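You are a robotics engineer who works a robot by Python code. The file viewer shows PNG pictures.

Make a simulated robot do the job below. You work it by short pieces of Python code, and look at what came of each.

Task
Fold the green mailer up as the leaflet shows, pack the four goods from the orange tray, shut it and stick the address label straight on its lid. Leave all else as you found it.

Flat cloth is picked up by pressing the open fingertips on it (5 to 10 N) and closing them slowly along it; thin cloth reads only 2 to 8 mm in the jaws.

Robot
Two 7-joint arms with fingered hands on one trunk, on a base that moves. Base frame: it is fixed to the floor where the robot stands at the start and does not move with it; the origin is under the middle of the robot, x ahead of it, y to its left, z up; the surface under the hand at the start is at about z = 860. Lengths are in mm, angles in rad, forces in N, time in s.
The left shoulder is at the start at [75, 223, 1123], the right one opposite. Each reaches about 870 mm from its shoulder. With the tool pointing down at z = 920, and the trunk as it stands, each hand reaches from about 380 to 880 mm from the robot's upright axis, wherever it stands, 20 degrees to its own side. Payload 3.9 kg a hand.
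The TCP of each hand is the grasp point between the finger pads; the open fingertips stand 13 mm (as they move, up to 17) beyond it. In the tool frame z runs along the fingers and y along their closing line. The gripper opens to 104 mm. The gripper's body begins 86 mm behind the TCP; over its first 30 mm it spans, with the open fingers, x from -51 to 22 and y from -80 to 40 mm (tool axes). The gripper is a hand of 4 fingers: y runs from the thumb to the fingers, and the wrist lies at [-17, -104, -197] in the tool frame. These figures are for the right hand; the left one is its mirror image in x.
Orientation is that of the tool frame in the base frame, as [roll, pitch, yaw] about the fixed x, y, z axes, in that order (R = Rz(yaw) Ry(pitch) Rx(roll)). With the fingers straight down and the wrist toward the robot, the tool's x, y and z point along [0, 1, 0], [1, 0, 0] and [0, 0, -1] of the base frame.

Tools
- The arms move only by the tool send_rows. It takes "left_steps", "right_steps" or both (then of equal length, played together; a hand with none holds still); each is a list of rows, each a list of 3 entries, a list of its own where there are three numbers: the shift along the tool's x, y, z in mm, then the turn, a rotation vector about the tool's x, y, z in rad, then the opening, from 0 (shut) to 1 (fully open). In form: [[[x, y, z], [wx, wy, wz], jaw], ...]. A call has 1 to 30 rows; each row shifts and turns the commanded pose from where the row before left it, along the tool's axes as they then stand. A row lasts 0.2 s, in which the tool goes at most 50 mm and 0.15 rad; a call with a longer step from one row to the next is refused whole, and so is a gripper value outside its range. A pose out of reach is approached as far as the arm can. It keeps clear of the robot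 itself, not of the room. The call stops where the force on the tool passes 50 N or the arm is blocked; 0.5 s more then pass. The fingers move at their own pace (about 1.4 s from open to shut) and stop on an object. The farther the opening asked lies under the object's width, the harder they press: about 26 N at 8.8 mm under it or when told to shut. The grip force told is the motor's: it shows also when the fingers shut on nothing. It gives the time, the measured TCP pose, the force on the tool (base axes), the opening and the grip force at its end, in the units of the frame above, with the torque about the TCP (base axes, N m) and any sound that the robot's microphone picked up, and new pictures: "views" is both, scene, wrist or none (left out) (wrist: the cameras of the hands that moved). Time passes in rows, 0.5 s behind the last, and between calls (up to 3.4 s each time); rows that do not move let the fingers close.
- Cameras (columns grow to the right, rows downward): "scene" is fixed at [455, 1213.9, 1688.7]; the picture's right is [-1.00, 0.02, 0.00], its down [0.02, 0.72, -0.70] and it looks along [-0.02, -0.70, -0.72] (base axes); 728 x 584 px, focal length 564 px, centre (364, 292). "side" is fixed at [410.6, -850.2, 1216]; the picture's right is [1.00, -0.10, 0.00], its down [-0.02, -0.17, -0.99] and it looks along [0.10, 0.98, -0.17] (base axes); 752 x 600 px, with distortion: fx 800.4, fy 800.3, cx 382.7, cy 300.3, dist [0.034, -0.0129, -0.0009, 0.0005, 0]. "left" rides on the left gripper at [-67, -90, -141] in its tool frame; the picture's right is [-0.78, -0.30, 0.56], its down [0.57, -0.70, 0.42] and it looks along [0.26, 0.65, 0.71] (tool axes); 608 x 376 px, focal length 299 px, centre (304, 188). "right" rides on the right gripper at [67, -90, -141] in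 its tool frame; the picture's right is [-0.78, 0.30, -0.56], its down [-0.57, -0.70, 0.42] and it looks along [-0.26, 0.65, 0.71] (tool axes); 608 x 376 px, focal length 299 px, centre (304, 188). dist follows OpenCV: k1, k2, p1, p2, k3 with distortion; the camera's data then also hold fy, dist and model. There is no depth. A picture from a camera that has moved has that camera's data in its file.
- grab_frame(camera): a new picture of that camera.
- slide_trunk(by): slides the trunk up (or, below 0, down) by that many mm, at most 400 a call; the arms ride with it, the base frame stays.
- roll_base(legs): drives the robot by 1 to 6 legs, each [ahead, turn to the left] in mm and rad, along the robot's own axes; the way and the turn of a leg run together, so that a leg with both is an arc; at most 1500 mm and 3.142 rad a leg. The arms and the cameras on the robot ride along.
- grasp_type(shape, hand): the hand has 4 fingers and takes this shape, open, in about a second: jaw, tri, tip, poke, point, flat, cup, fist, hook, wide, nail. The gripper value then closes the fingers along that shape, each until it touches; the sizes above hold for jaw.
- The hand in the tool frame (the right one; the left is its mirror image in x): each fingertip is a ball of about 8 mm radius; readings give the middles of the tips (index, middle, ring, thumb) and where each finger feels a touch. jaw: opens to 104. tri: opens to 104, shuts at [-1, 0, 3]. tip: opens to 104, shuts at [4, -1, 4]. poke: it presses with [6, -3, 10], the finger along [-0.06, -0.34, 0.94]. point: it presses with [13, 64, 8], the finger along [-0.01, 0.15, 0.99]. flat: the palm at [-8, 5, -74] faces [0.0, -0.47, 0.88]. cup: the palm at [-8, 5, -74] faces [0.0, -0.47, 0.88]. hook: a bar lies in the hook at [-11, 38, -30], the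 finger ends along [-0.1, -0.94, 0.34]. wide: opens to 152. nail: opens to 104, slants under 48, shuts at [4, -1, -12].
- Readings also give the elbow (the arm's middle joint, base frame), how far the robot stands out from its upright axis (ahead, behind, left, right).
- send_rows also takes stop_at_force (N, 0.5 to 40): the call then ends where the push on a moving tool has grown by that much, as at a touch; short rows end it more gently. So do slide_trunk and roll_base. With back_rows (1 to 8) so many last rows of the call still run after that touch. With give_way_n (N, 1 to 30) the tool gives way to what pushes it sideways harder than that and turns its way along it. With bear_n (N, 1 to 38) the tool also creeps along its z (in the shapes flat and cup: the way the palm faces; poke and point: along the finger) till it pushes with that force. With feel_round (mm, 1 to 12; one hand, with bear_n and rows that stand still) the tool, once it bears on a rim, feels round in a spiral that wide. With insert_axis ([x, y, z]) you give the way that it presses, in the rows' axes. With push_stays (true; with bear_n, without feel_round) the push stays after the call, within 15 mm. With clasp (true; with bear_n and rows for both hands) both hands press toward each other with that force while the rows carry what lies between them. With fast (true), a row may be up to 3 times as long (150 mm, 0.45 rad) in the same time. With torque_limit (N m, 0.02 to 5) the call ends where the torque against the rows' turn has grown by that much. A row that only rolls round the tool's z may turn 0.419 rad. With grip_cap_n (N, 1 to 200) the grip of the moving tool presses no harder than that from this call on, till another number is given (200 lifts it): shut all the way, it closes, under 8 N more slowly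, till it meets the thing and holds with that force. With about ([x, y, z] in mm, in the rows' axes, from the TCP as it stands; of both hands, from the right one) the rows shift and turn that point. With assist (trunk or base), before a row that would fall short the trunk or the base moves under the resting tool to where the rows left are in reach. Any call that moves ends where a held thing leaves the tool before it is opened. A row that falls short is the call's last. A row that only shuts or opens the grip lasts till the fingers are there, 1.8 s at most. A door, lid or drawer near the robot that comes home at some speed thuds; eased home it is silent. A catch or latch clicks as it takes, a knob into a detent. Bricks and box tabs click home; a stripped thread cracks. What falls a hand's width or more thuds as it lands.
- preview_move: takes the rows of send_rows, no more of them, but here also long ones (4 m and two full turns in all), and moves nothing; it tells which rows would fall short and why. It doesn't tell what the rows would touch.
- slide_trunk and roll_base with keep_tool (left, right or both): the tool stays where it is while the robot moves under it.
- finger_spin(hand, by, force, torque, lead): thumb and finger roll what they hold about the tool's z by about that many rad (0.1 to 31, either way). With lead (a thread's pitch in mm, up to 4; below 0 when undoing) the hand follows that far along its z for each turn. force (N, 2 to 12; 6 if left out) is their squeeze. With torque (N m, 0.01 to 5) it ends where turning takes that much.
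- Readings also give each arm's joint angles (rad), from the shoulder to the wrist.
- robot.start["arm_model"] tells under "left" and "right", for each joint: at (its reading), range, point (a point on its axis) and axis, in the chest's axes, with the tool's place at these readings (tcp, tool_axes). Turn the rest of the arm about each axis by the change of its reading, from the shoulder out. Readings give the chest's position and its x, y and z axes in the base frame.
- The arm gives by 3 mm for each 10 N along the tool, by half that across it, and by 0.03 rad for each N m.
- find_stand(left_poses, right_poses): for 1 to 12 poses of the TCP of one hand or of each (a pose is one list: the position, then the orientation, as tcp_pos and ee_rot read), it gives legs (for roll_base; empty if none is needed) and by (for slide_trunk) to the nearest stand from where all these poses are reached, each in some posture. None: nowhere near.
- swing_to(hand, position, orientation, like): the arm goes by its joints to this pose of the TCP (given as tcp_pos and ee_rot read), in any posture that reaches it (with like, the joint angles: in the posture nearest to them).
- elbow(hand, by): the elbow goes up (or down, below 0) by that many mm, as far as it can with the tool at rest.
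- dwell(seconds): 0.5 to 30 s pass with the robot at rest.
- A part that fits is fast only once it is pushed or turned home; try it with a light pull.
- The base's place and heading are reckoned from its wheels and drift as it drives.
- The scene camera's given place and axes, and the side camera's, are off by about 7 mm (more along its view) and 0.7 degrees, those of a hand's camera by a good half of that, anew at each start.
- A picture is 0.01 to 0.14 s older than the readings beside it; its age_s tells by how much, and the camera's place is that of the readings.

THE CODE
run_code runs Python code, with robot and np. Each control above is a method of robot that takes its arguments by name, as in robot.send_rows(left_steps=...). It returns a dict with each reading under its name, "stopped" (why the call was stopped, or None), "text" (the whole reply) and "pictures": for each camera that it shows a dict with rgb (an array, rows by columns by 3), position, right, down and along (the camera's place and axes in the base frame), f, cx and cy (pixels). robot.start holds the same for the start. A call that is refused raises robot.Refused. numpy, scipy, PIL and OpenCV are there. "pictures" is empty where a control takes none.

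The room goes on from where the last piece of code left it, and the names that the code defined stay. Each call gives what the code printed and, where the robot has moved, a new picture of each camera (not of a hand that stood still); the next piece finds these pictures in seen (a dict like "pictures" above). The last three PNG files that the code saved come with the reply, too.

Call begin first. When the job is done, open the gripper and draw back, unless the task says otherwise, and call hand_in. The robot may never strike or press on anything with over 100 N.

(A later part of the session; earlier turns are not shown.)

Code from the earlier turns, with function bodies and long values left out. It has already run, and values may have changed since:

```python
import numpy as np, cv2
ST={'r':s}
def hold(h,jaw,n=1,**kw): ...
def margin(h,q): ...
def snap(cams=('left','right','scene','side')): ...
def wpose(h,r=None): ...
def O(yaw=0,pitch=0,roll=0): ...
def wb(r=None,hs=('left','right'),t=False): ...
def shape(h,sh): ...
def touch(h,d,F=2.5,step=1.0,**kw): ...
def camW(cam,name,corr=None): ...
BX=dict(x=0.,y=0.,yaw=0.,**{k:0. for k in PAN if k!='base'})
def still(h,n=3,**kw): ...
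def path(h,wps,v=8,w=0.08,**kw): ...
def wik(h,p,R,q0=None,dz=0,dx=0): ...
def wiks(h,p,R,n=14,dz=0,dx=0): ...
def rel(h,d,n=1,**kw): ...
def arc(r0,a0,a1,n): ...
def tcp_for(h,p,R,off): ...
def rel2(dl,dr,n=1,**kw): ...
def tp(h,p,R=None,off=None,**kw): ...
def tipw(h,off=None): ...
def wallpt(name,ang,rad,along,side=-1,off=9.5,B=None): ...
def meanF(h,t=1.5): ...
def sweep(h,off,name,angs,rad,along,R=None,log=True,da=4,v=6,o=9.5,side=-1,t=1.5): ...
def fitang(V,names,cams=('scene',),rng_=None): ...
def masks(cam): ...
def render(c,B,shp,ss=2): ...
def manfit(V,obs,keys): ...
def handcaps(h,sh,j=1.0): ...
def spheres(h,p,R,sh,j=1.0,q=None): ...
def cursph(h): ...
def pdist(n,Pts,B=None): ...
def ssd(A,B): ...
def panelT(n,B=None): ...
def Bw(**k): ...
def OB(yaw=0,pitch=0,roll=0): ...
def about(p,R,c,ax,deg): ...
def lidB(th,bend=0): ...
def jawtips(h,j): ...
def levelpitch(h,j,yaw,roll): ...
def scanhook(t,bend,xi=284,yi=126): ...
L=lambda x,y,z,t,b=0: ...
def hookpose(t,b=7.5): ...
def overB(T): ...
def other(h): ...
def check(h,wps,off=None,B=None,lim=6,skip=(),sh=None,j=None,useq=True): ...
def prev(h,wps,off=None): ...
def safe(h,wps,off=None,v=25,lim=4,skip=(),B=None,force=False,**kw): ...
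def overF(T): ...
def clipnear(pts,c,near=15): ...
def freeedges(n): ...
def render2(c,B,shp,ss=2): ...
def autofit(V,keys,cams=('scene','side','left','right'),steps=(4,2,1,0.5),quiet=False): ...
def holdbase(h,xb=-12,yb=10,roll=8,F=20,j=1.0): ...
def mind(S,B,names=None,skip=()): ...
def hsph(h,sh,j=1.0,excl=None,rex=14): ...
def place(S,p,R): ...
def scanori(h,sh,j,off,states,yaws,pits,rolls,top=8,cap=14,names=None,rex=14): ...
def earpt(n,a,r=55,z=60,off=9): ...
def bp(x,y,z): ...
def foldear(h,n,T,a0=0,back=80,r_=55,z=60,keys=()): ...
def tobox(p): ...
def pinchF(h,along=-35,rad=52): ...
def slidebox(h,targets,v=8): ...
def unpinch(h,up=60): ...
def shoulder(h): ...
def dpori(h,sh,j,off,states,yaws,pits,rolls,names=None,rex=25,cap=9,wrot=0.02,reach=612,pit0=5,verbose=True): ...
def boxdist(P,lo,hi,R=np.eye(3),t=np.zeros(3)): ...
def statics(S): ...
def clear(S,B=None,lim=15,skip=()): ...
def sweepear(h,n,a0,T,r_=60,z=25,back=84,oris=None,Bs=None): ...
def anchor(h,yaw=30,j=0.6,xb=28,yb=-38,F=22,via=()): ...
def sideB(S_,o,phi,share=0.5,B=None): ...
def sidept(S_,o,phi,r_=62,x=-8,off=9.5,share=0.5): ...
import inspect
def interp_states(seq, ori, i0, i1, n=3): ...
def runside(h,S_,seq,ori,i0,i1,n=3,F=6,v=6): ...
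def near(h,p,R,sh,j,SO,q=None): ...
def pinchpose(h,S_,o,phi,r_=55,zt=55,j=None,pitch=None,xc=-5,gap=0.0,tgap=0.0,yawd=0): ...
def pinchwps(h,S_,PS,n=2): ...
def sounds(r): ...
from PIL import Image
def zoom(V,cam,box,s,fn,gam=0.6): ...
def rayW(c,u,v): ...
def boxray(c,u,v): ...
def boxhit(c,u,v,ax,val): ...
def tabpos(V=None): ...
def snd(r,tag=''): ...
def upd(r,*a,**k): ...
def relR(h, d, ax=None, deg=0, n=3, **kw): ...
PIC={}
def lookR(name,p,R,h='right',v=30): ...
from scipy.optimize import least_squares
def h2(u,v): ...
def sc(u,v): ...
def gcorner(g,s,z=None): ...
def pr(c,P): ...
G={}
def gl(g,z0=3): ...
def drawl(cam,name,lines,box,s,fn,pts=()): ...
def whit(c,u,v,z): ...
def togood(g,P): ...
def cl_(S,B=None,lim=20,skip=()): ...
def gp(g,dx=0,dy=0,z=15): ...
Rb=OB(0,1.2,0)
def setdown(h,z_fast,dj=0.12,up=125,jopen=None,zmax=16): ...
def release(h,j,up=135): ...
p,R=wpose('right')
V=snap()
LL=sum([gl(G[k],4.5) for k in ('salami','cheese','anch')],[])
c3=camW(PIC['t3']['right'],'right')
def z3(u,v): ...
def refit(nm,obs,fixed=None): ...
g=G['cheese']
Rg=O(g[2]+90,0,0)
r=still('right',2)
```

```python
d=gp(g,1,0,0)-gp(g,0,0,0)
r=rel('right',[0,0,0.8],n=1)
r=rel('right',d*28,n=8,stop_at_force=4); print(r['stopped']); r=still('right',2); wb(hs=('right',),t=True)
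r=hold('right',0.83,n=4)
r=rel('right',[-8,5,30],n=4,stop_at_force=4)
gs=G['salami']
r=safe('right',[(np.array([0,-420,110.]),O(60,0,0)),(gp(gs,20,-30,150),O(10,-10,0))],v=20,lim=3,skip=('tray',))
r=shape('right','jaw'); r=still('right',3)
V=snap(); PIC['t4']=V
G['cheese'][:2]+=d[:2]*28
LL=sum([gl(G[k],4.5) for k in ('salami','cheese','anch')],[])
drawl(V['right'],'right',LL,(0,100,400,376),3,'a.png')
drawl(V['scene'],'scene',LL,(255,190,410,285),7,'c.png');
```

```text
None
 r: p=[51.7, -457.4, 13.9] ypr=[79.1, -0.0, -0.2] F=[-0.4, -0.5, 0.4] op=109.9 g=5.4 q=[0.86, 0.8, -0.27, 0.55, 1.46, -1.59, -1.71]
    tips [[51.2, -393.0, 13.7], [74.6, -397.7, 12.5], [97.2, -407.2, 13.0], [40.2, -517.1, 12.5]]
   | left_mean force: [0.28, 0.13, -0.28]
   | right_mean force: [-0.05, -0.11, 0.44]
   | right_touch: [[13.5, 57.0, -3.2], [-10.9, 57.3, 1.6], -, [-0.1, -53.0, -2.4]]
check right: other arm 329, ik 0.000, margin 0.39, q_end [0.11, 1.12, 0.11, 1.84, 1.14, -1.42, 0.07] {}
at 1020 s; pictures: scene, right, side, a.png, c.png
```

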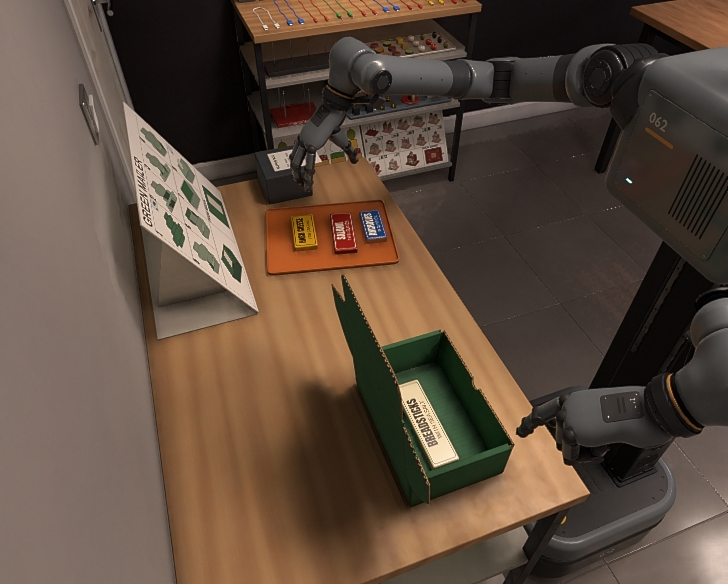

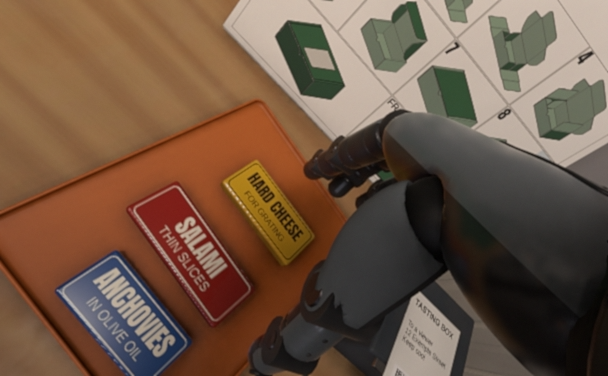

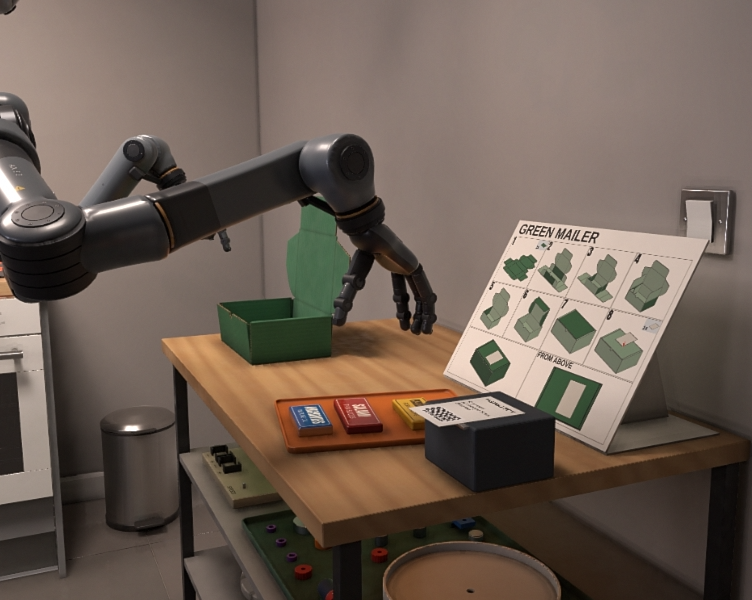

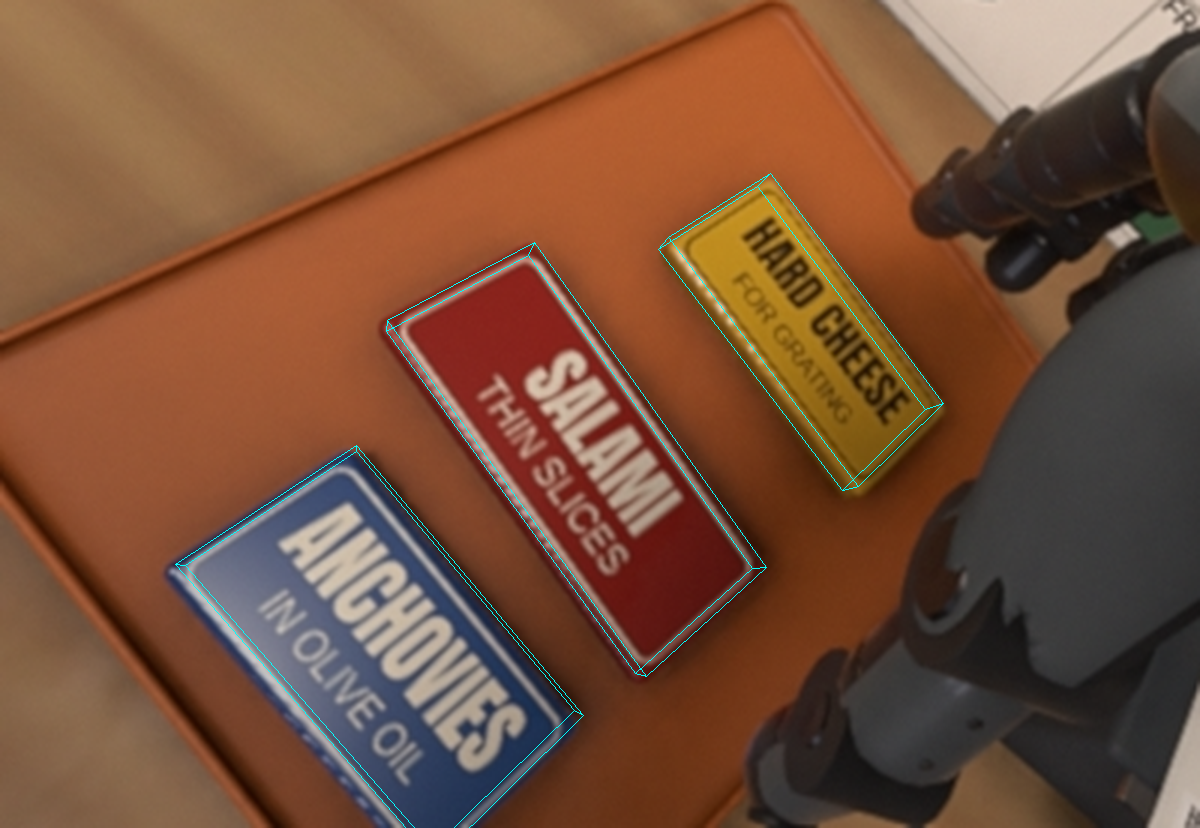

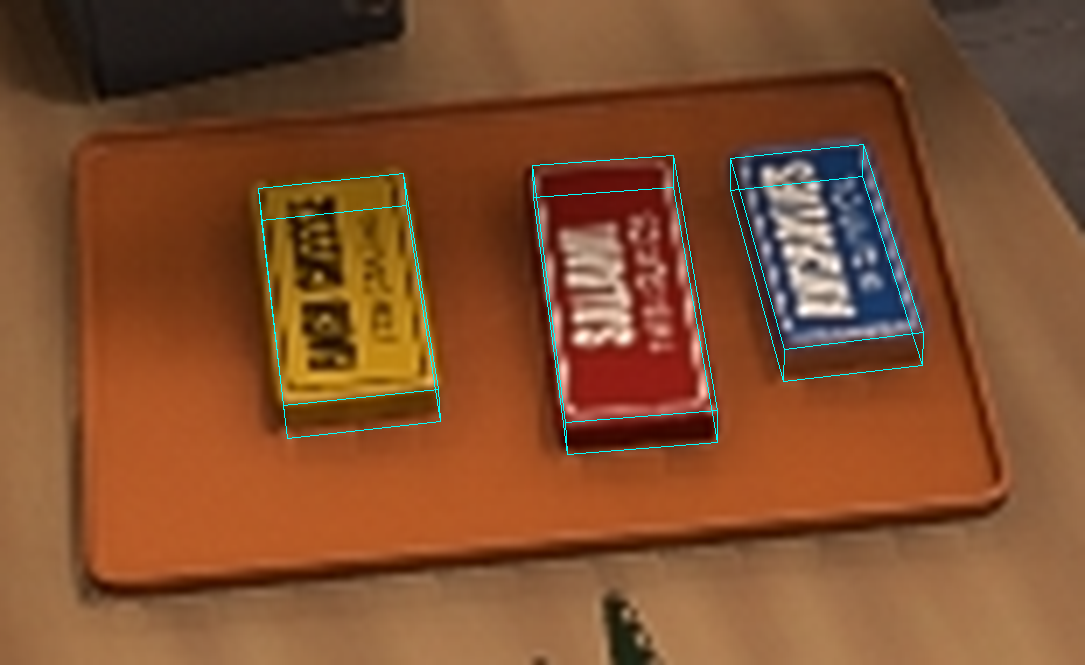

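```python
def pickw(nm,dx=0,j=0.56,dy=3,pit=1.2):
    g=G[nm]; Rg=O(g[2],pit,0)
    r=safe('right',[(gp(g,dx,dy,100),Rg,j),(gp(g,dx,dy,34),Rg,j)],v=15,lim=3,skip=('tray',))
    r=still('right',2)
    p,_=wpose('right'); e=gp(g,dx,dy,34)-p; e[2]=0
    r=rel('right',e,n=1)
    r=touch('right',[0,0,-24],F=2.5,step=1.2); r=still('right',2); wb(hs=('right',),t=True)
    return wpose('right')[0][2]
def grip_lift():
    r=rel('right',[0,0,0.8],n=1)
    r=hold('right',0.0,n=6,grip_cap_n=12); wb(hs=('right',),t=True)
    r=rel('right',[0,0,28],n=5); r=still('right',3); wb(hs=('right',),t=True)
z=pickw('salami',dx=3.5)
if z<19.5: grip_lift()
```

```text
check right: other arm 330, ik 0.001, margin 0.44, q_end [-0.14, 0.88, -0.07, 1.97, 0.48, -1.09, 0.63] {}
 r: p=[-30.4, -426.8, 17.7] ypr=[-13.3, 1.1, -0.5] F=[0.3, 0.1, 0.5] op=58.4 g=0.1 q=[-0.14, 0.87, -0.1, 1.94, 0.46, -1.06, 0.64]
    tips [[7.7, -425.6, 14.3], [3.5, -445.9, 14.7], [-2.4, -466.9, 18.5], [-67.6, -417.9, 13.4]]
   | left_mean force: [-0.23, 0.02, 0.11]
   | right_mean force: [-0.25, 0.32, 0.72]
   | right_touch: [-, -, -, [3.0, -41.1, 11.6]]
 r: p=[-30.3, -426.2, 17.6] ypr=[-13.3, 1.1, -0.5] F=[-0.5, -0.9, 0.0] op=43.7 g=12.4 q=[-0.14, 0.87, -0.09, 1.94, 0.46, -1.06, 0.64]
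    tips [[-0.2, -423.8, 14.4], [-4.1, -444.1, 14.5], [-8.7, -464.4, 17.7], [-61.7, -418.5, 14.1]]
   | left_mean force: [0.05, 0.01, 0.13]
   | right_mean force: [0.08, 0.05, 0.0]
   | right_touch: [[9.4, 23.7, 4.1], [-11.6, 23.2, 3.3], [-31.9, 24.3, 1.6], [0.1, -27.4, 3.5]]
 r: p=[-31.7, -426.9, 45.7] ypr=[-13.3, 1.1, -0.5] F=[0.2, -0.4, -1.2] op=43.5 g=12.3 q=[-0.14, 0.9, -0.05, 2.0, 0.5, -1.12, 0.64]
    tips [[-1.6, -424.5, 42.5], [-5.5, -444.8, 42.6], [-10.1, -465.1, 45.8], [-63.2, -420.1, 42.6]]
   | left_mean force: [0.05, -0.18, 0.07]
   | right_mean force: [0.25, 0.18, -0.82]
   | right_touch: [[9.4, 24.5, 4.7], [-11.4, 23.6, 3.2], [-32.0, 23.8, 1.4], [-1.0, -26.1, 2.6]]
at 1035 s; pictures: scene, right, side
```

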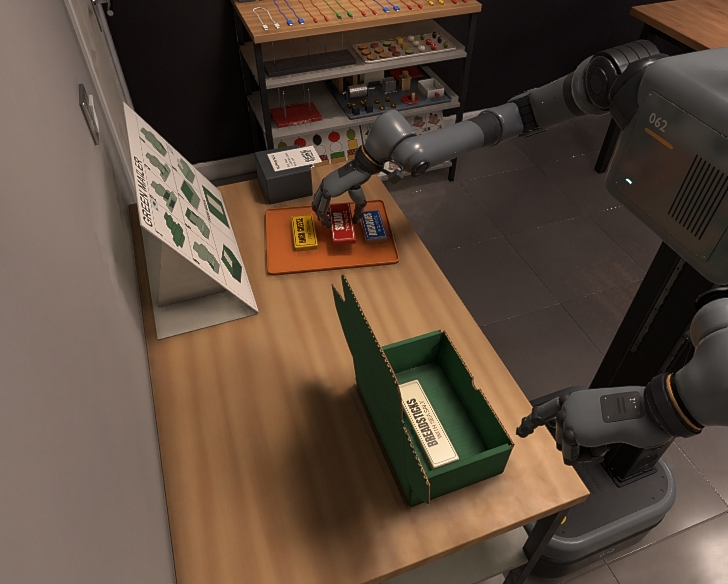

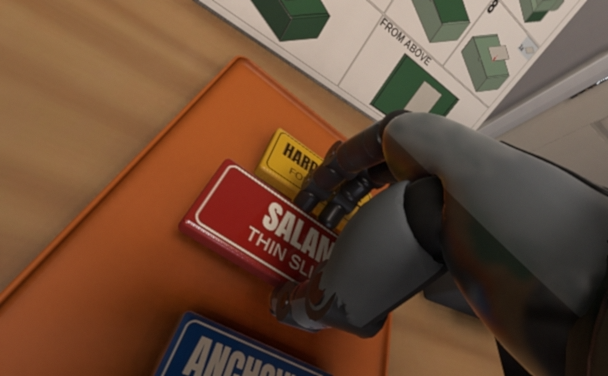

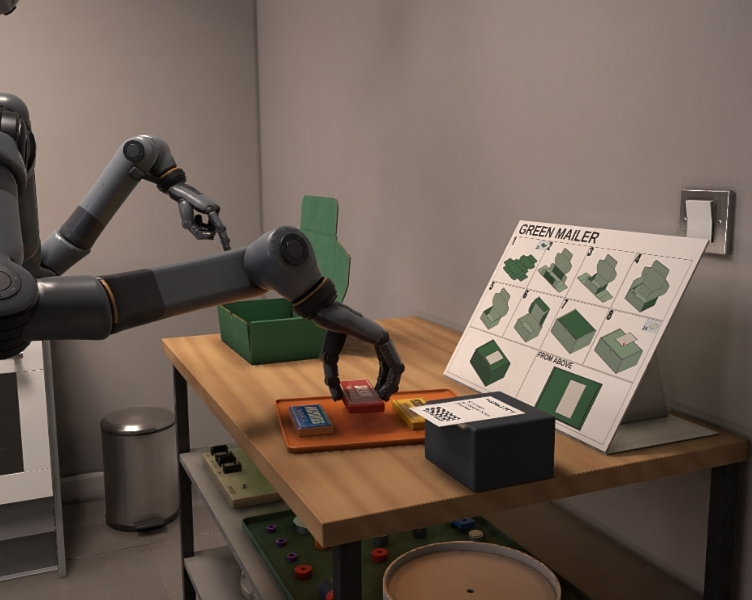

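```python
def carry(xb_=3.5,yb_=3):
    p,R=wpose('right')
    r=safe('right',[(np.array([p[0]-0.15*p[0],p[1],125]),R),(np.array([-15,-330,140.]),O(-5,1.2,0)),(bp(-3,-100,140),Rb),(bp(0,yb_,135),Rb),(bp(xb_,yb_,110),Rb)],v=20,lim=5,skip=('tray',))
    r=still('right',2); wb(hs=('right',),t=True)
    p,_=wpose('right'); e=bp(xb_,yb_,110)-p; e[2]=0; print('corr',np.round(e,1))
carry()
if setdown('right',42): release('right',0.58)
V=snap(); Image.fromarray(V['right']['rgb']).resize((1216,752),Image.LANCZOS).save('a.png')
```

```text
check right: other arm 64, ik 0.001, margin 0.27, q_end [0.79, 0.24, -1.0, 1.74, 0.17, -1.65, 1.23] {}
 r: p=[-2.1, 79.7, 113.3] ypr=[0.2, 1.3, 0.3] F=[0.3, 0.9, -1.5] op=43.6 g=12.2 q=[0.78, 0.23, -0.98, 1.74, 0.17, -1.65, 1.22]
    tips [[26.7, 89.1, 110.3], [27.6, 68.4, 110.2], [27.8, 47.6, 113.1], [-33.4, 78.7, 109.7]]
   | left_mean force: [-0.11, -0.13, 0.02]
   | right_mean force: [0.11, 0.28, -0.5]
   | right_touch: [[9.4, 24.6, 4.0], [-11.1, 24.4, 3.6], [-32.1, 23.9, 1.2], [-2.1, -25.2, 3.8]]
corr [-0.9 -1.2  0. ]
 r: p=[-1.7, 80.3, 30.8] ypr=[0.2, 1.3, 0.2] F=[0.9, -0.4, 0.1] op=44.1 g=11.8 q=[0.7, 0.24, -1.09, 1.61, 0.09, -1.47, 1.28]
    tips [[27.1, 89.7, 27.8], [28.1, 69.0, 27.7], [28.2, 48.2, 30.6], [-33.9, 80.8, 27.5]]
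   | left_mean force: [-0.74, 0.09, -0.06]
   | right_mean force: [-0.06, -0.45, 0.41]
   | right_touch: [[10.0, 24.0, 4.0], [-11.3, 24.3, 3.4], [-31.5, 24.6, 0.8], [0.3, -25.4, 3.2]]
 r: p=[-1.6, 80.4, 30.7] ypr=[0.2, 1.3, 0.3] F=[0.2, 0.9, 0.5] op=60.2 g=0.0 q=[0.7, 0.24, -1.09, 1.61, 0.09, -1.47, 1.28]
    tips [[36.9, 90.7, 27.3], [36.1, 70.1, 27.4], [37.0, 46.6, 30.0], [-40.6, 80.8, 26.7]]
   | left_mean force: [-0.03, -0.12, -0.65]
   | right_mean force: [-0.22, 0.04, 0.23]
None
at 1058 s; pictures: scene, right, side, a.png
```

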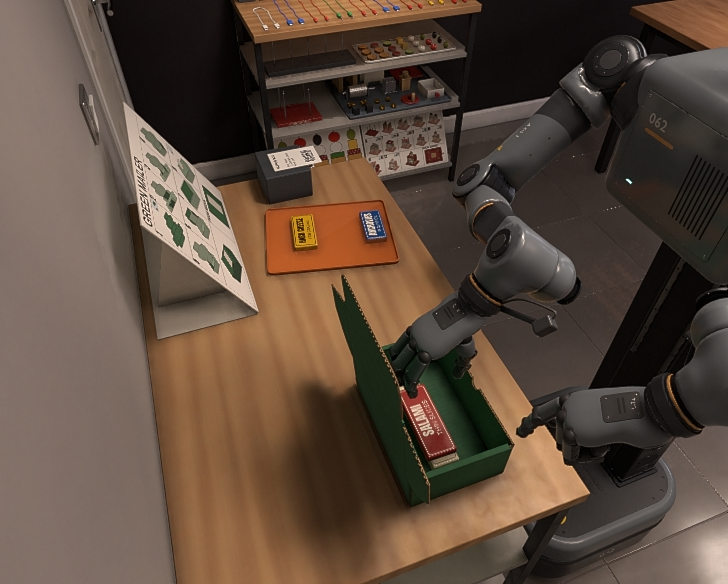

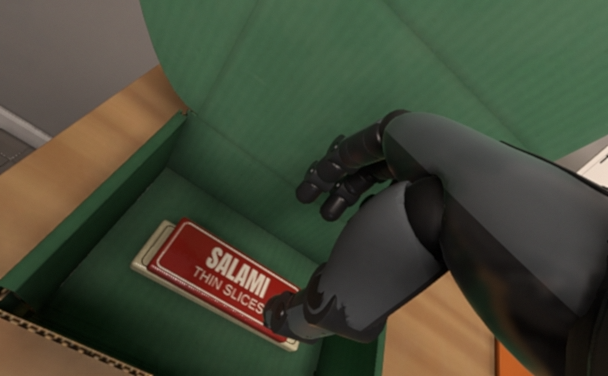

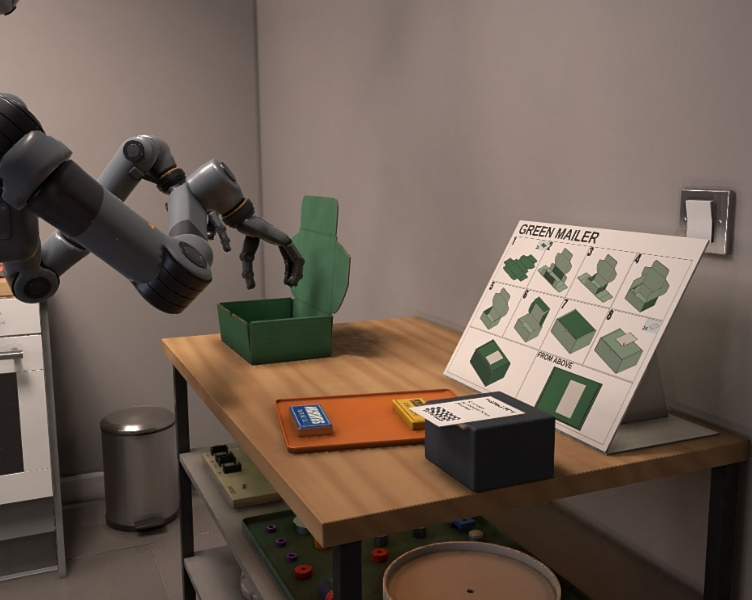

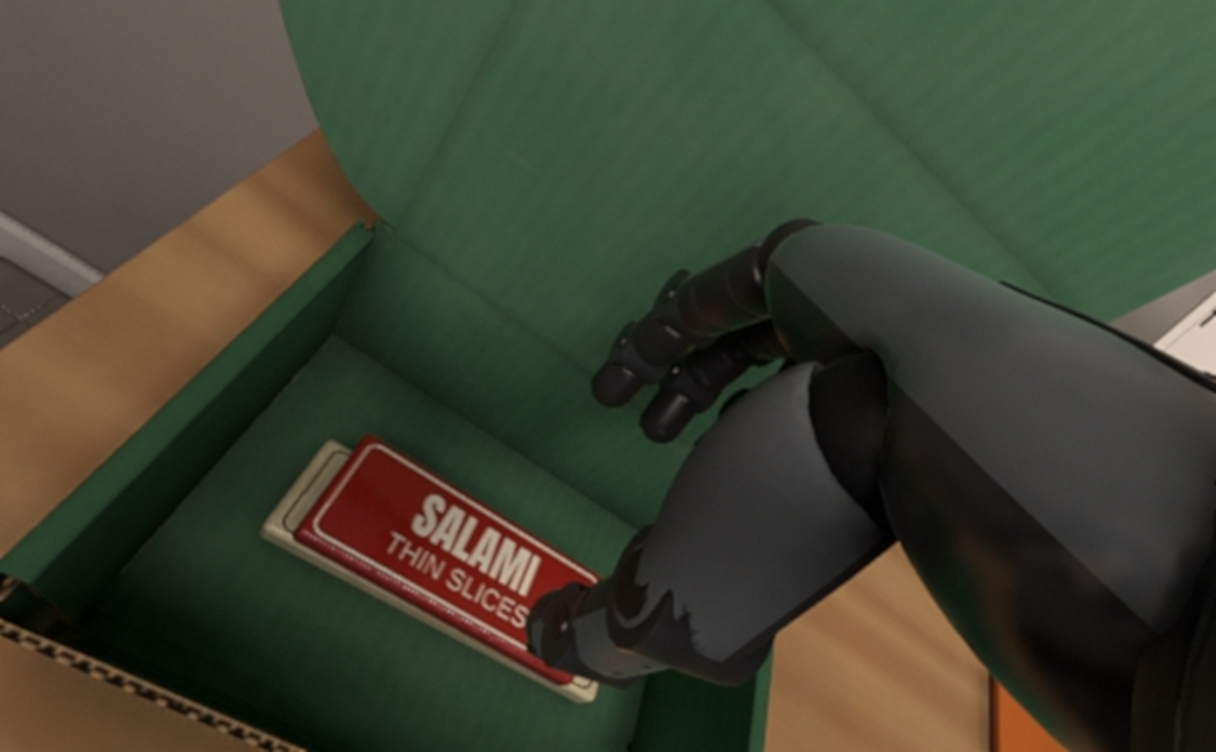

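```python
def back():
    r=safe('right',[(bp(-8,-110,145),Rb),(np.array([-15,-330,140.]),O(-5,1.2,0))],v=25,lim=5,skip=('tray',))
back()
z=pickw('cheese',dx=0,j=0.6)
if z<19.5:
    grip_lift()
    if ST['r']['right_grip_force']>8:
        carry(3,2)
        if setdown('right',55): release('right',0.58)
V=snap(); Image.fromarray(V['right']['rgb']).resize((1216,752),Image.LANCZOS).save('a.png')
```

```text
check right: other arm 77, ik 0.001, margin 0.27, q_end [0.08, 0.95, -0.12, 2.19, 0.61, -1.38, 0.68] {}
check right: other arm 330, ik 0.001, margin 0.35, q_end [0.16, 0.89, -0.17, 1.65, 0.61, -1.03, 0.49] {}
 r: p=[50.6, -454.3, 16.6] ypr=[-10.9, 1.0, -0.2] F=[1.1, 1.0, -0.3] op=62.0 g=0.0 q=[0.16, 0.86, -0.18, 1.61, 0.58, -1.01, 0.48]
    tips [[90.9, -452.2, 13.1], [85.6, -471.7, 13.2], [82.8, -493.6, 16.1], [10.9, -446.5, 12.1]]
   | left_mean force: [0.01, -0.16, -0.17]
   | right_mean force: [-0.38, 0.0, 0.62]
   | right_touch: [-, -, -, [4.1, -44.6, 12.2]]
 r: p=[50.7, -454.3, 17.0] ypr=[-10.9, 1.0, -0.2] F=[0.7, 0.3, 0.1] op=43.7 g=11.5 q=[0.16, 0.86, -0.18, 1.61, 0.58, -1.01, 0.48]
    tips [[80.0, -450.7, 13.9], [76.4, -470.8, 13.3], [72.4, -491.3, 17.7], [18.2, -448.0, 13.5]]
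   | left_mean force: [-0.06, 0.16, -0.03]
   | right_mean force: [0.02, 0.05, 0.61]
   | right_touch: [[8.5, 23.4, 4.0], [-11.4, 21.7, 3.6], [-32.3, 21.9, 0.1], [0.0, -27.6, 4.0]]
 r: p=[49.6, -454.0, 46.8] ypr=[-10.9, 1.0, -0.2] F=[0.4, 0.8, -1.1] op=43.3 g=11.6 q=[0.16, 0.89, -0.15, 1.66, 0.61, -1.07, 0.48]
    tips [[79.0, -450.4, 43.7], [75.3, -470.6, 43.1], [71.3, -491.1, 47.5], [15.2, -447.7, 42.8]]
   | left_mean force: [-0.3, -0.25, 0.05]
   | right_mean force: [-0.29, -0.13, -0.6]
   | right_touch: [[9.1, 21.8, 3.9], [-11.1, 21.6, 4.1], [-32.2, 21.7, 0.3], [0.0, -28.4, 2.6]]
check right: other arm 65, ik 0.001, margin 0.28, q_end [0.78, 0.23, -0.99, 1.74, 0.17, -1.65, 1.21] {}
 r: p=[-0.6, 77.8, 109.3] ypr=[-0.5, 1.6, 0.5] F=[-0.1, 0.9, -0.1] op=42.6 g=12.2 q=[0.77, 0.22, -0.97, 1.73, 0.14, -1.65, 1.21]
    tips [[27.7, 86.7, 106.7], [27.7, 66.2, 105.8], [27.5, 45.3, 110.0], [-33.1, 77.8, 105.0]]
   | left_mean force: [0.16, -0.39, -0.4]
   | right_mean force: [-0.28, 0.18, -0.37]
   | right_touch: [[9.1, 22.6, 4.2], [-10.8, 21.9, 4.2], [-32.0, 21.4, -0.2], [0.1, -28.2, 2.9]]
corr [-2.9 -0.3  0. ]
 r: p=[-0.3, 77.5, 42.4] ypr=[-0.5, 1.6, 0.5] F=[-0.3, -0.7, 1.3] op=43.5 g=12.0 q=[0.7, 0.23, -1.06, 1.63, 0.08, -1.5, 1.26]
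    tips [[27.9, 86.4, 39.8], [28.6, 65.9, 39.3], [27.5, 45.0, 41.1], [-33.8, 78.2, 38.4]]
   | left_mean force: [0.02, -0.03, -0.58]
   | right_mean force: [0.04, -0.36, 0.69]
   | right_touch: [[8.8, 22.6, 3.6], [-11.3, 21.5, 3.9], [-32.4, 21.9, 1.4], [-0.9, -26.6, 2.7]]
 r: p=[-0.2, 77.6, 42.1] ypr=[-0.5, 1.6, 0.5] F=[0.2, 0.5, 0.0] op=60.0 g=0.1 q=[0.7, 0.23, -1.06, 1.63, 0.08, -1.5, 1.27]
    tips [[36.5, 87.5, 39.7], [37.4, 65.5, 38.7], [37.0, 44.7, 42.9], [-38.8, 77.2, 38.5]]
   | left_mean force: [0.08, 0.26, 0.05]
   | right_mean force: [-0.04, 0.11, 0.25]
None
at 1099 s; pictures: scene, side, a.png
```

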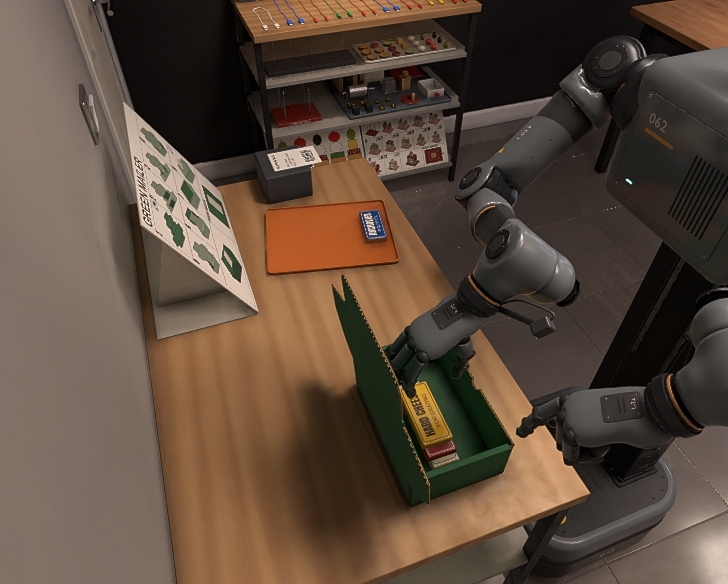

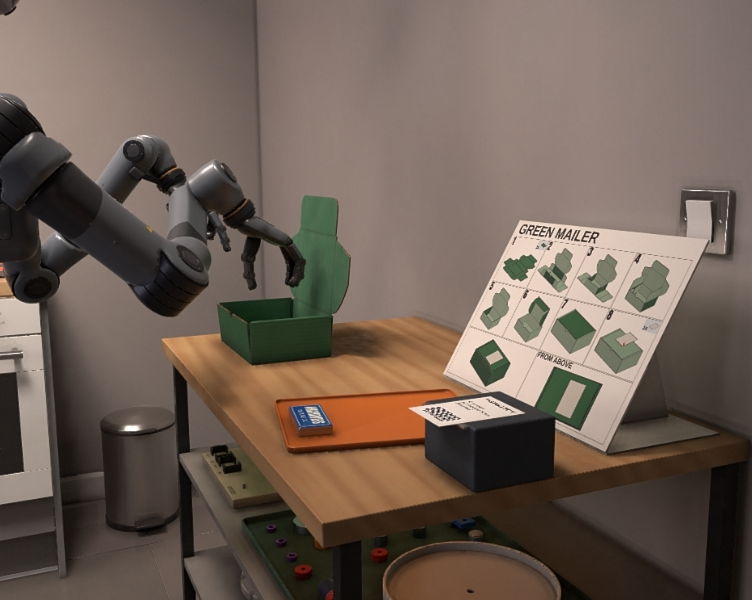

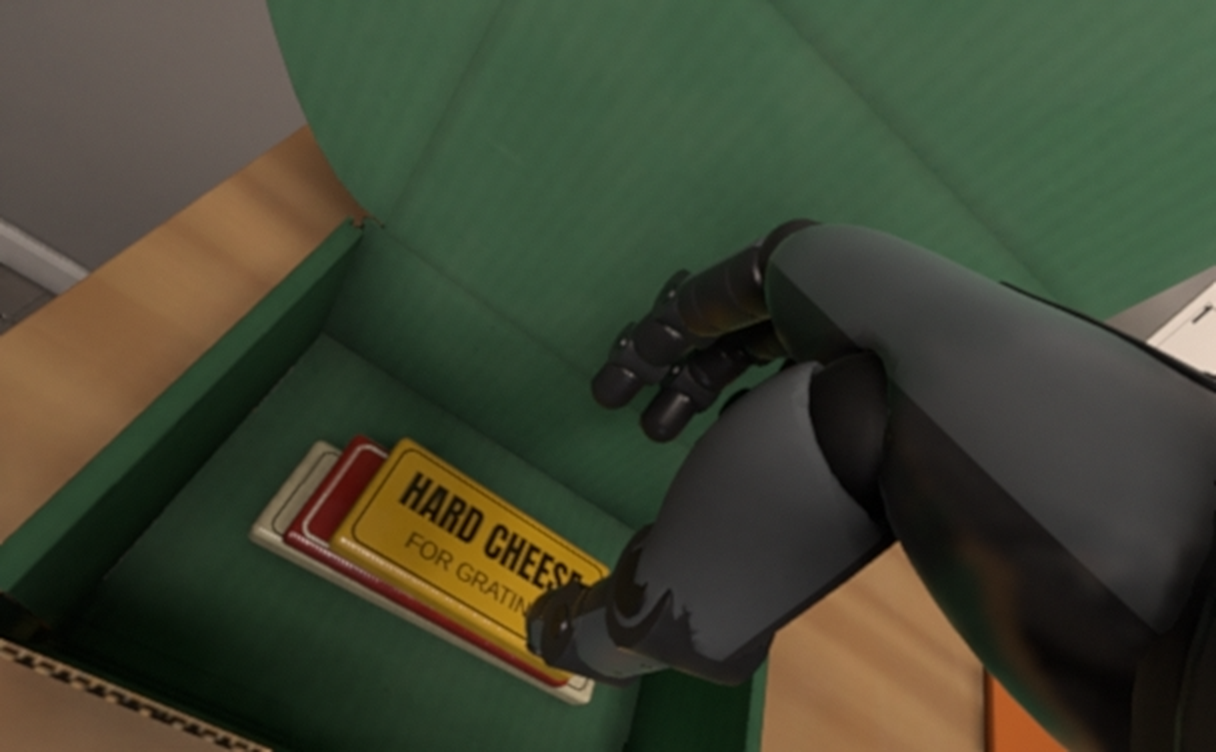

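```python
back()
z=pickw('anch',dx=5,j=0.6)
g=G['anch']; d=gp(g,1,0,0)-gp(g,0,0,0)
r=rel('right',[0,0,0.8],n=1)
r=rel('right',d*10,n=5,stop_at_force=4); print(r['stopped']); wb(hs=('right',),t=True)
r=touch('right',[0,0,-8],F=2.5,step=0.8); r=still('right',2); wb(hs=('right',),t=True)
V=snap(); Image.fromarray(V['right']['rgb']).resize((1216,752),Image.LANCZOS).save('a.png')
```

```text
check right: other arm 78, ik 0.001, margin 0.27, q_end [0.08, 0.9, -0.1, 2.19, 0.58, -1.41, 0.65] {}
check right: other arm 330, ik 0.001, margin 0.23, q_end [-0.38, 0.8, 0.08, 2.17, 0.49, -1.08, 0.51] {}
 r: p=[-97.3, -421.5, 23.9] ypr=[-9.9, 1.4, -0.4] F=[0.8, 0.3, 0.5] op=61.3 g=0.2 q=[-0.39, 0.8, 0.06, 2.15, 0.46, -1.06, 0.52]
    tips [[-57.4, -418.1, 20.3], [-60.8, -439.6, 21.0], [-64.5, -461.2, 25.2], [-136.3, -414.5, 20.5]]
   | left_mean force: [0.22, 0.13, -0.05]
   | right_mean force: [-0.32, 0.17, 0.51]
   | right_touch: [-, -, -, [3.2, -44.9, 11.2]]
None
 r: p=[-87.9, -422.9, 23.4] ypr=[-9.9, 1.4, -0.4] F=[-1.1, 0.2, -0.4] op=61.4 g=0.0 q=[-0.35, 0.8, 0.04, 2.13, 0.47, -1.06, 0.52]
    tips [[-48.0, -419.6, 19.8], [-51.4, -441.0, 20.5], [-55.0, -462.7, 24.7], [-127.4, -416.1, 18.9]]
 r: p=[-88.0, -423.0, 17.5] ypr=[-9.9, 1.3, -0.4] F=[-0.5, 0.2, 0.5] op=61.6 g=0.0 q=[-0.35, 0.8, 0.04, 2.11, 0.46, -1.05, 0.51]
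    tips [[-48.1, -419.6, 13.8], [-51.5, -441.1, 14.6], [-55.2, -462.7, 18.7], [-127.5, -416.2, 13.1]]
   | left_mean force: [-0.37, -0.27, 0.2]
   | right_mean force: [-0.41, 0.22, 1.11]
   | right_touch: [-, -, -, [3.4, -42.5, 9.3]]
at 1115 s; pictures: scene, right, side, a.png
```

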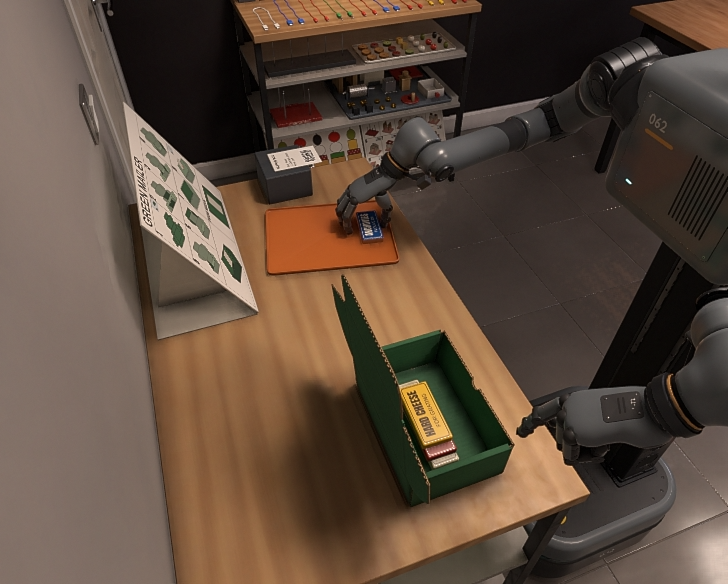

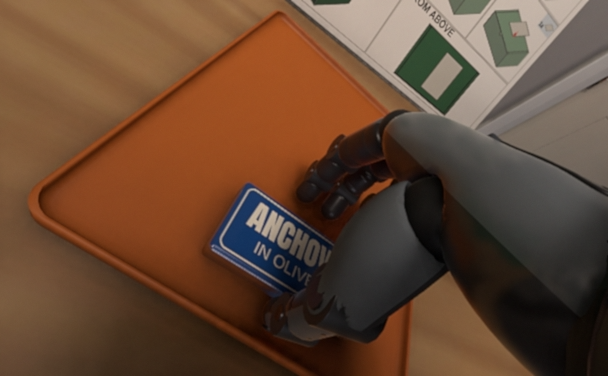

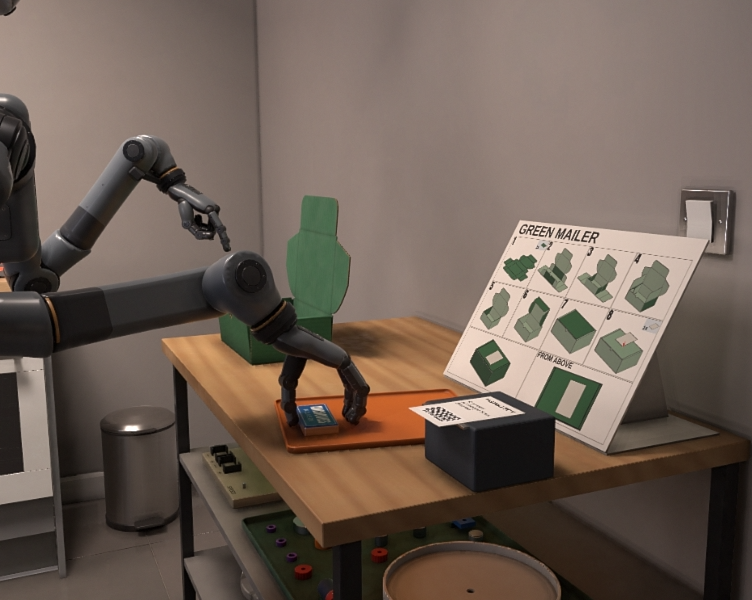

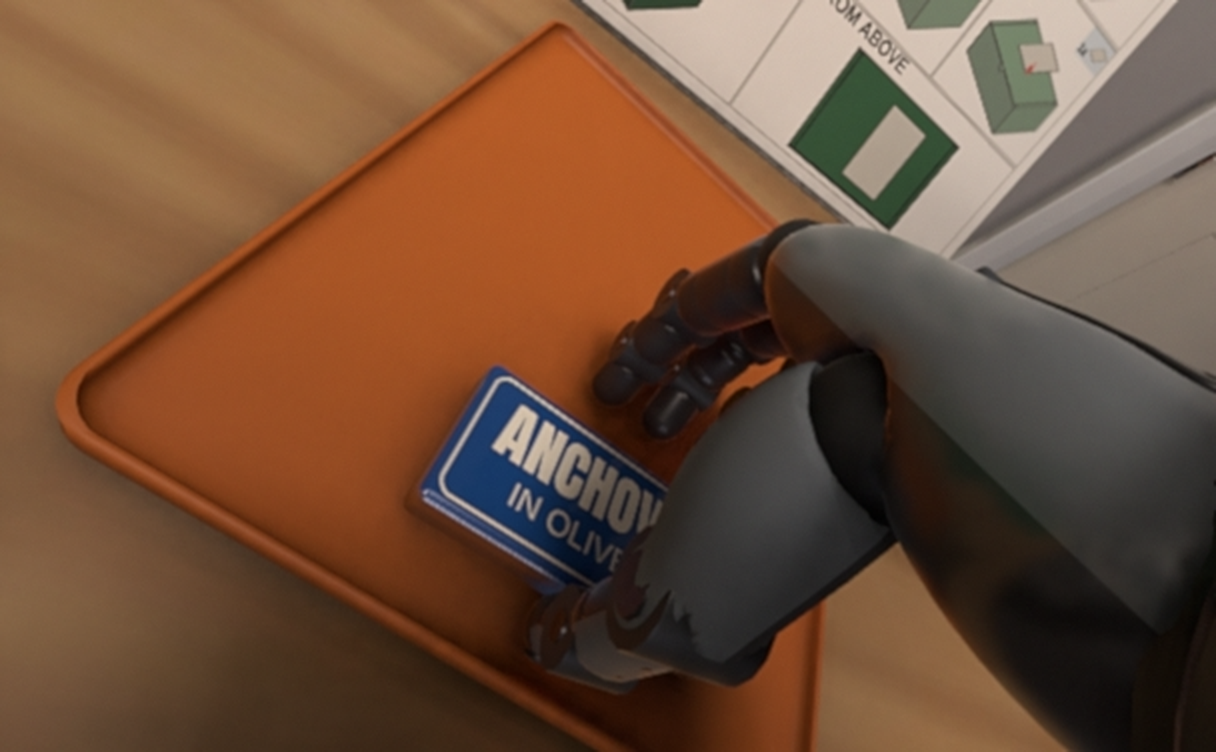

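```python
grip_lift()
if ST['r']['right_grip_force']>8:
    carry(2,2)
    if setdown('right',68): release('right',0.58)
V=snap(); PIC['packed']=V; Image.fromarray(V['right']['rgb']).resize((1216,752),Image.LANCZOS).save('a.png')
```

```text
r: p=[-88.2, -423.1, 17.6] ypr=[-9.9, 1.3, -0.4] F=[-0.8, 0.6, 1.4] op=41.0 g=11.9 q=[-0.35, 0.8, 0.04, 2.11, 0.46, -1.05, 0.51]
    tips [[-60.4, -418.8, 13.1], [-64.0, -438.6, 13.7], [-67.9, -458.7, 17.8], [-119.8, -417.8, 14.2]]
   | left_mean force: [0.04, 0.11, 0.14]
   | right_mean force: [-0.55, -0.04, 1.54]
   | right_touch: [[9.3, 20.8, 4.5], [-10.9, 21.4, 3.6], [-32.0, 20.2, -0.2], [-0.2, -28.0, 3.7]]
 r: p=[-88.3, -424.9, 44.2] ypr=[-9.9, 1.4, -0.4] F=[0.2, -1.1, -0.4] op=41.0 g=11.8 q=[-0.35, 0.82, 0.08, 2.17, 0.5, -1.11, 0.52]
    tips [[-60.7, -420.9, 40.9], [-64.1, -440.3, 40.3], [-68.0, -460.4, 44.5], [-120.1, -419.8, 40.8]]
   | left_mean force: [-0.04, -0.02, -0.15]
   | right_mean force: [0.23, 0.11, -0.61]
   | right_touch: [[9.5, 21.2, 3.9], [-11.1, 20.8, 3.0], [-31.0, 19.4, 0.1], [-1.0, -25.4, 3.1]]
check right: other arm 66, ik 0.001, margin 0.26, q_end [0.78, 0.23, -0.99, 1.74, 0.16, -1.66, 1.21] {}
 r: p=[-1.3, 79.6, 111.9] ypr=[-0.2, 1.1, 0.5] F=[0.6, 0.3, -1.2] op=38.8 g=11.6 q=[0.78, 0.22, -0.98, 1.73, 0.16, -1.65, 1.22]
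    tips [[26.4, 89.1, 109.3], [25.1, 68.6, 107.7], [24.7, 48.1, 111.6], [-33.6, 79.3, 108.7]]
   | left_mean force: [-0.06, -0.28, 0.28]
   | right_mean force: [-0.46, 0.0, -0.49]
   | right_touch: [[9.5, 21.0, 4.5], [-10.9, 20.9, 4.3], [-32.0, 21.1, 0.5], [-0.8, -26.0, 2.8]]
corr [-3.2 -2.1  0. ]
 r: p=[-1.7, 78.4, 57.3] ypr=[-0.2, 1.2, 0.5] F=[-0.1, -0.7, 0.4] op=39.5 g=11.9 q=[0.71, 0.23, -1.04, 1.66, 0.1, -1.53, 1.25]
    tips [[24.8, 87.2, 54.3], [25.4, 67.0, 54.3], [24.2, 46.8, 57.0], [-34.2, 77.5, 53.3]]
   | left_mean force: [0.11, 0.08, 0.36]
   | right_mean force: [-0.56, -0.22, 0.07]
   | right_touch: [[8.3, 20.8, 4.5], [-10.4, 21.5, 4.3], [-32.3, 20.1, 0.5], [-0.8, -25.6, 2.7]]
 r: p=[-1.7, 78.5, 57.0] ypr=[-0.2, 1.3, 0.4] F=[0.5, 0.5, 0.0] op=60.6 g=0.0 q=[0.71, 0.23, -1.04, 1.66, 0.1, -1.53, 1.25]
    tips [[36.3, 88.2, 54.1], [36.0, 67.6, 53.7], [36.0, 45.3, 57.6], [-40.6, 78.1, 52.8]]
   | left_mean force: [0.13, 0.13, 0.03]
   | right_mean force: [-0.09, 0.02, 0.07]
None
at 1141 s; pictures: scene, right, side, a.png
```

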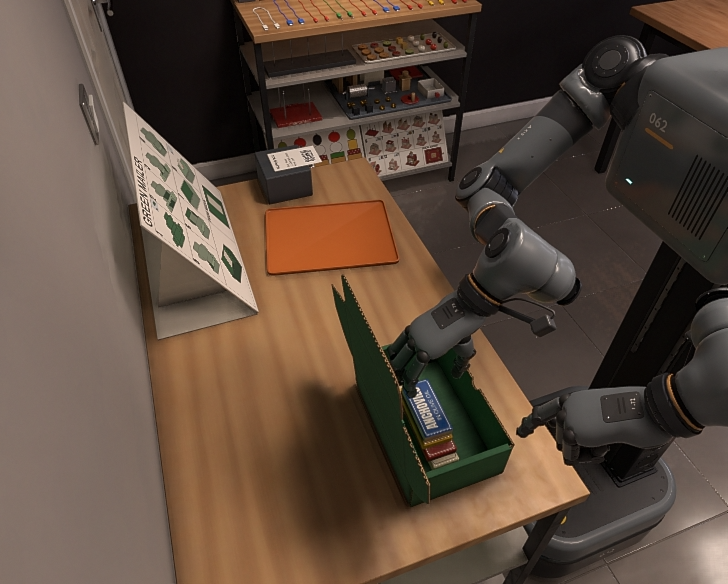

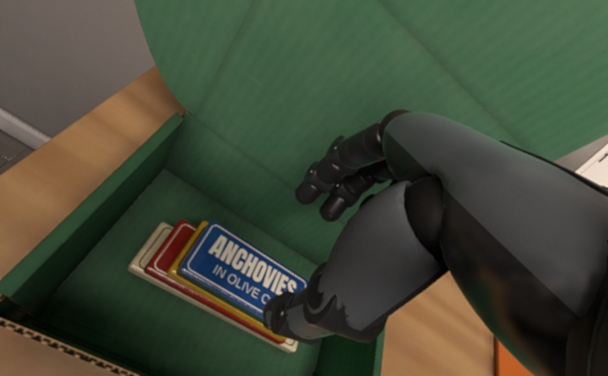

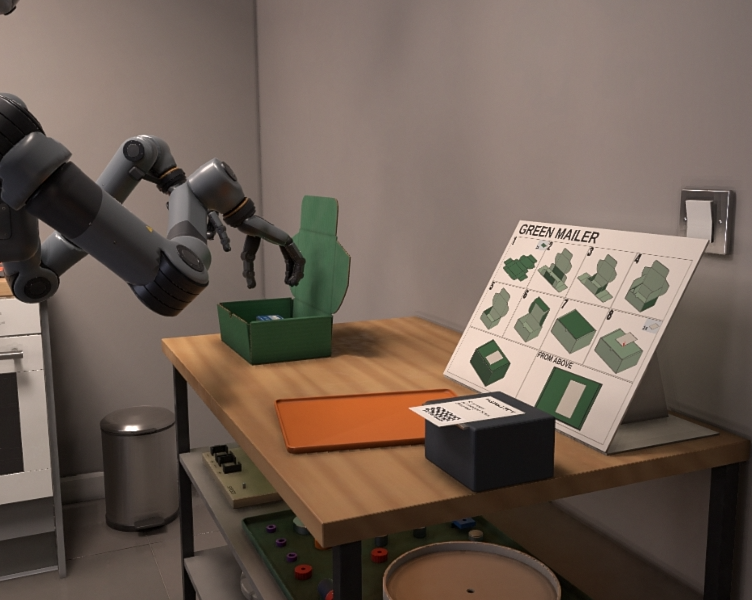

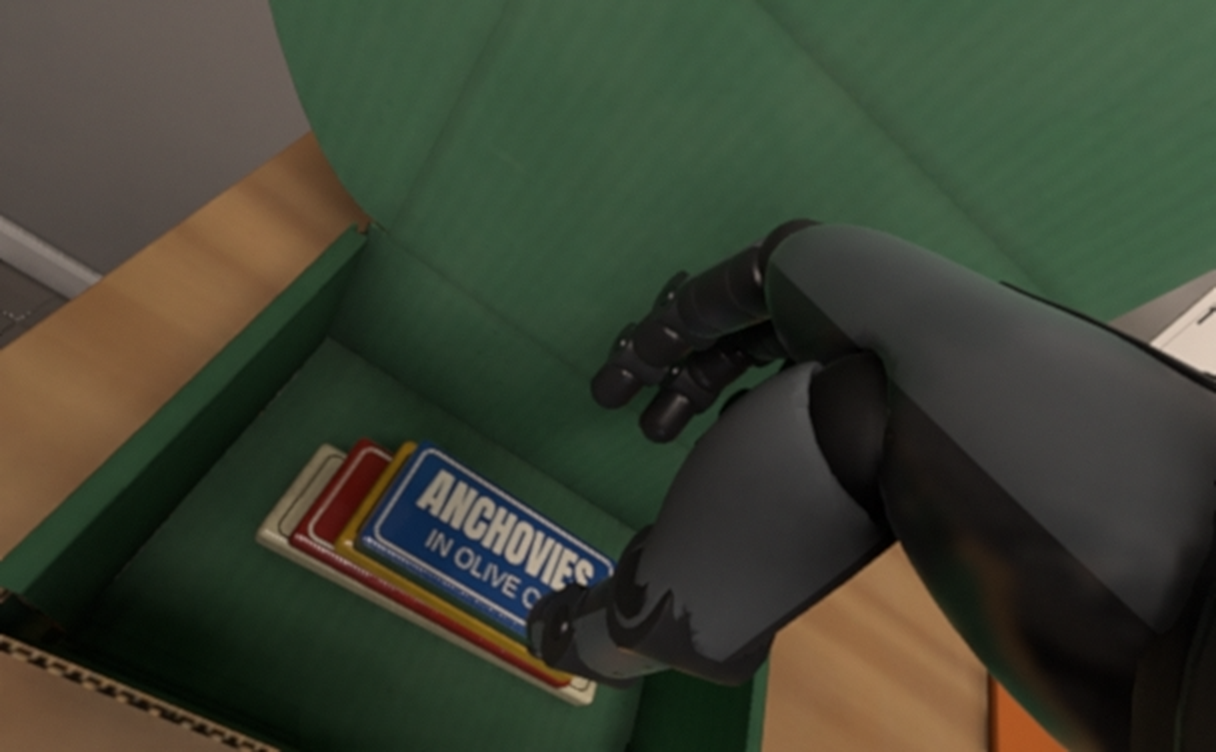

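```python
r=safe('right',[(bp(-30,-60,165),OB(10,5,0)),(np.array([-60,-170,210.]),O(20,10,0))],v=25,lim=5)
V=snap(); autofit(V,['x','y','yaw','F','B','lid'],steps=(1,0.5))
import time as _t
R=OB(0,0,60); p=bp(100,-85,280)
t0=_t.time(); S=spheres('right',p,R,'jaw',0.1); t1=_t.time(); c=clear(S,BX,lim=10); t2=_t.time(); m=mind(S,BX); t3=_t.time(); w=wik('right',p,R,ST['r']['right_joint angles']) if True else None; t4=_t.time()
print(t1-t0,t2-t1,t3-t2,t4-t3,m,w)
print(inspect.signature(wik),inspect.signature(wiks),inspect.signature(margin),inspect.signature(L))
print(np.round(OB(0,0,60),2))
print(shoulder('left'),shoulder('right'))
print([ (round(j['range'][0],2),round(j['range'][1],2)) for j in robot.start['arm_model']['right']['joints']] if 'joints' in robot.start['arm_model']['right'] else robot.start['arm_model']['right'].keys())
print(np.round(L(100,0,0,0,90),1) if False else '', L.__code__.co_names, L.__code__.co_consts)
```

```text
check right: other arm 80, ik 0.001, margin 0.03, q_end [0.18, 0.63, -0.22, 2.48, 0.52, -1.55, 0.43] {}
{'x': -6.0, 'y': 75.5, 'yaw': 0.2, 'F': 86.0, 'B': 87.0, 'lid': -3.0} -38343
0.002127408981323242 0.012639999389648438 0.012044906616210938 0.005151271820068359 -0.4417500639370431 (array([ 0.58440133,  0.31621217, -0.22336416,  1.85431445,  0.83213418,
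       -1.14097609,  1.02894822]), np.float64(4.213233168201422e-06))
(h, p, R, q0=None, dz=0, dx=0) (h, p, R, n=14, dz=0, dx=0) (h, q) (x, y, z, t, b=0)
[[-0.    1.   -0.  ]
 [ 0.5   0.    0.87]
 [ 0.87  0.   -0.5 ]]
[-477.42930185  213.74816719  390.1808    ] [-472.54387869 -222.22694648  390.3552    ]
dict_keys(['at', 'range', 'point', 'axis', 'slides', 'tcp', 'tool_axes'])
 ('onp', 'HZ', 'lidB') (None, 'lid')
at 1144 s; pictures: scene, right, side
```

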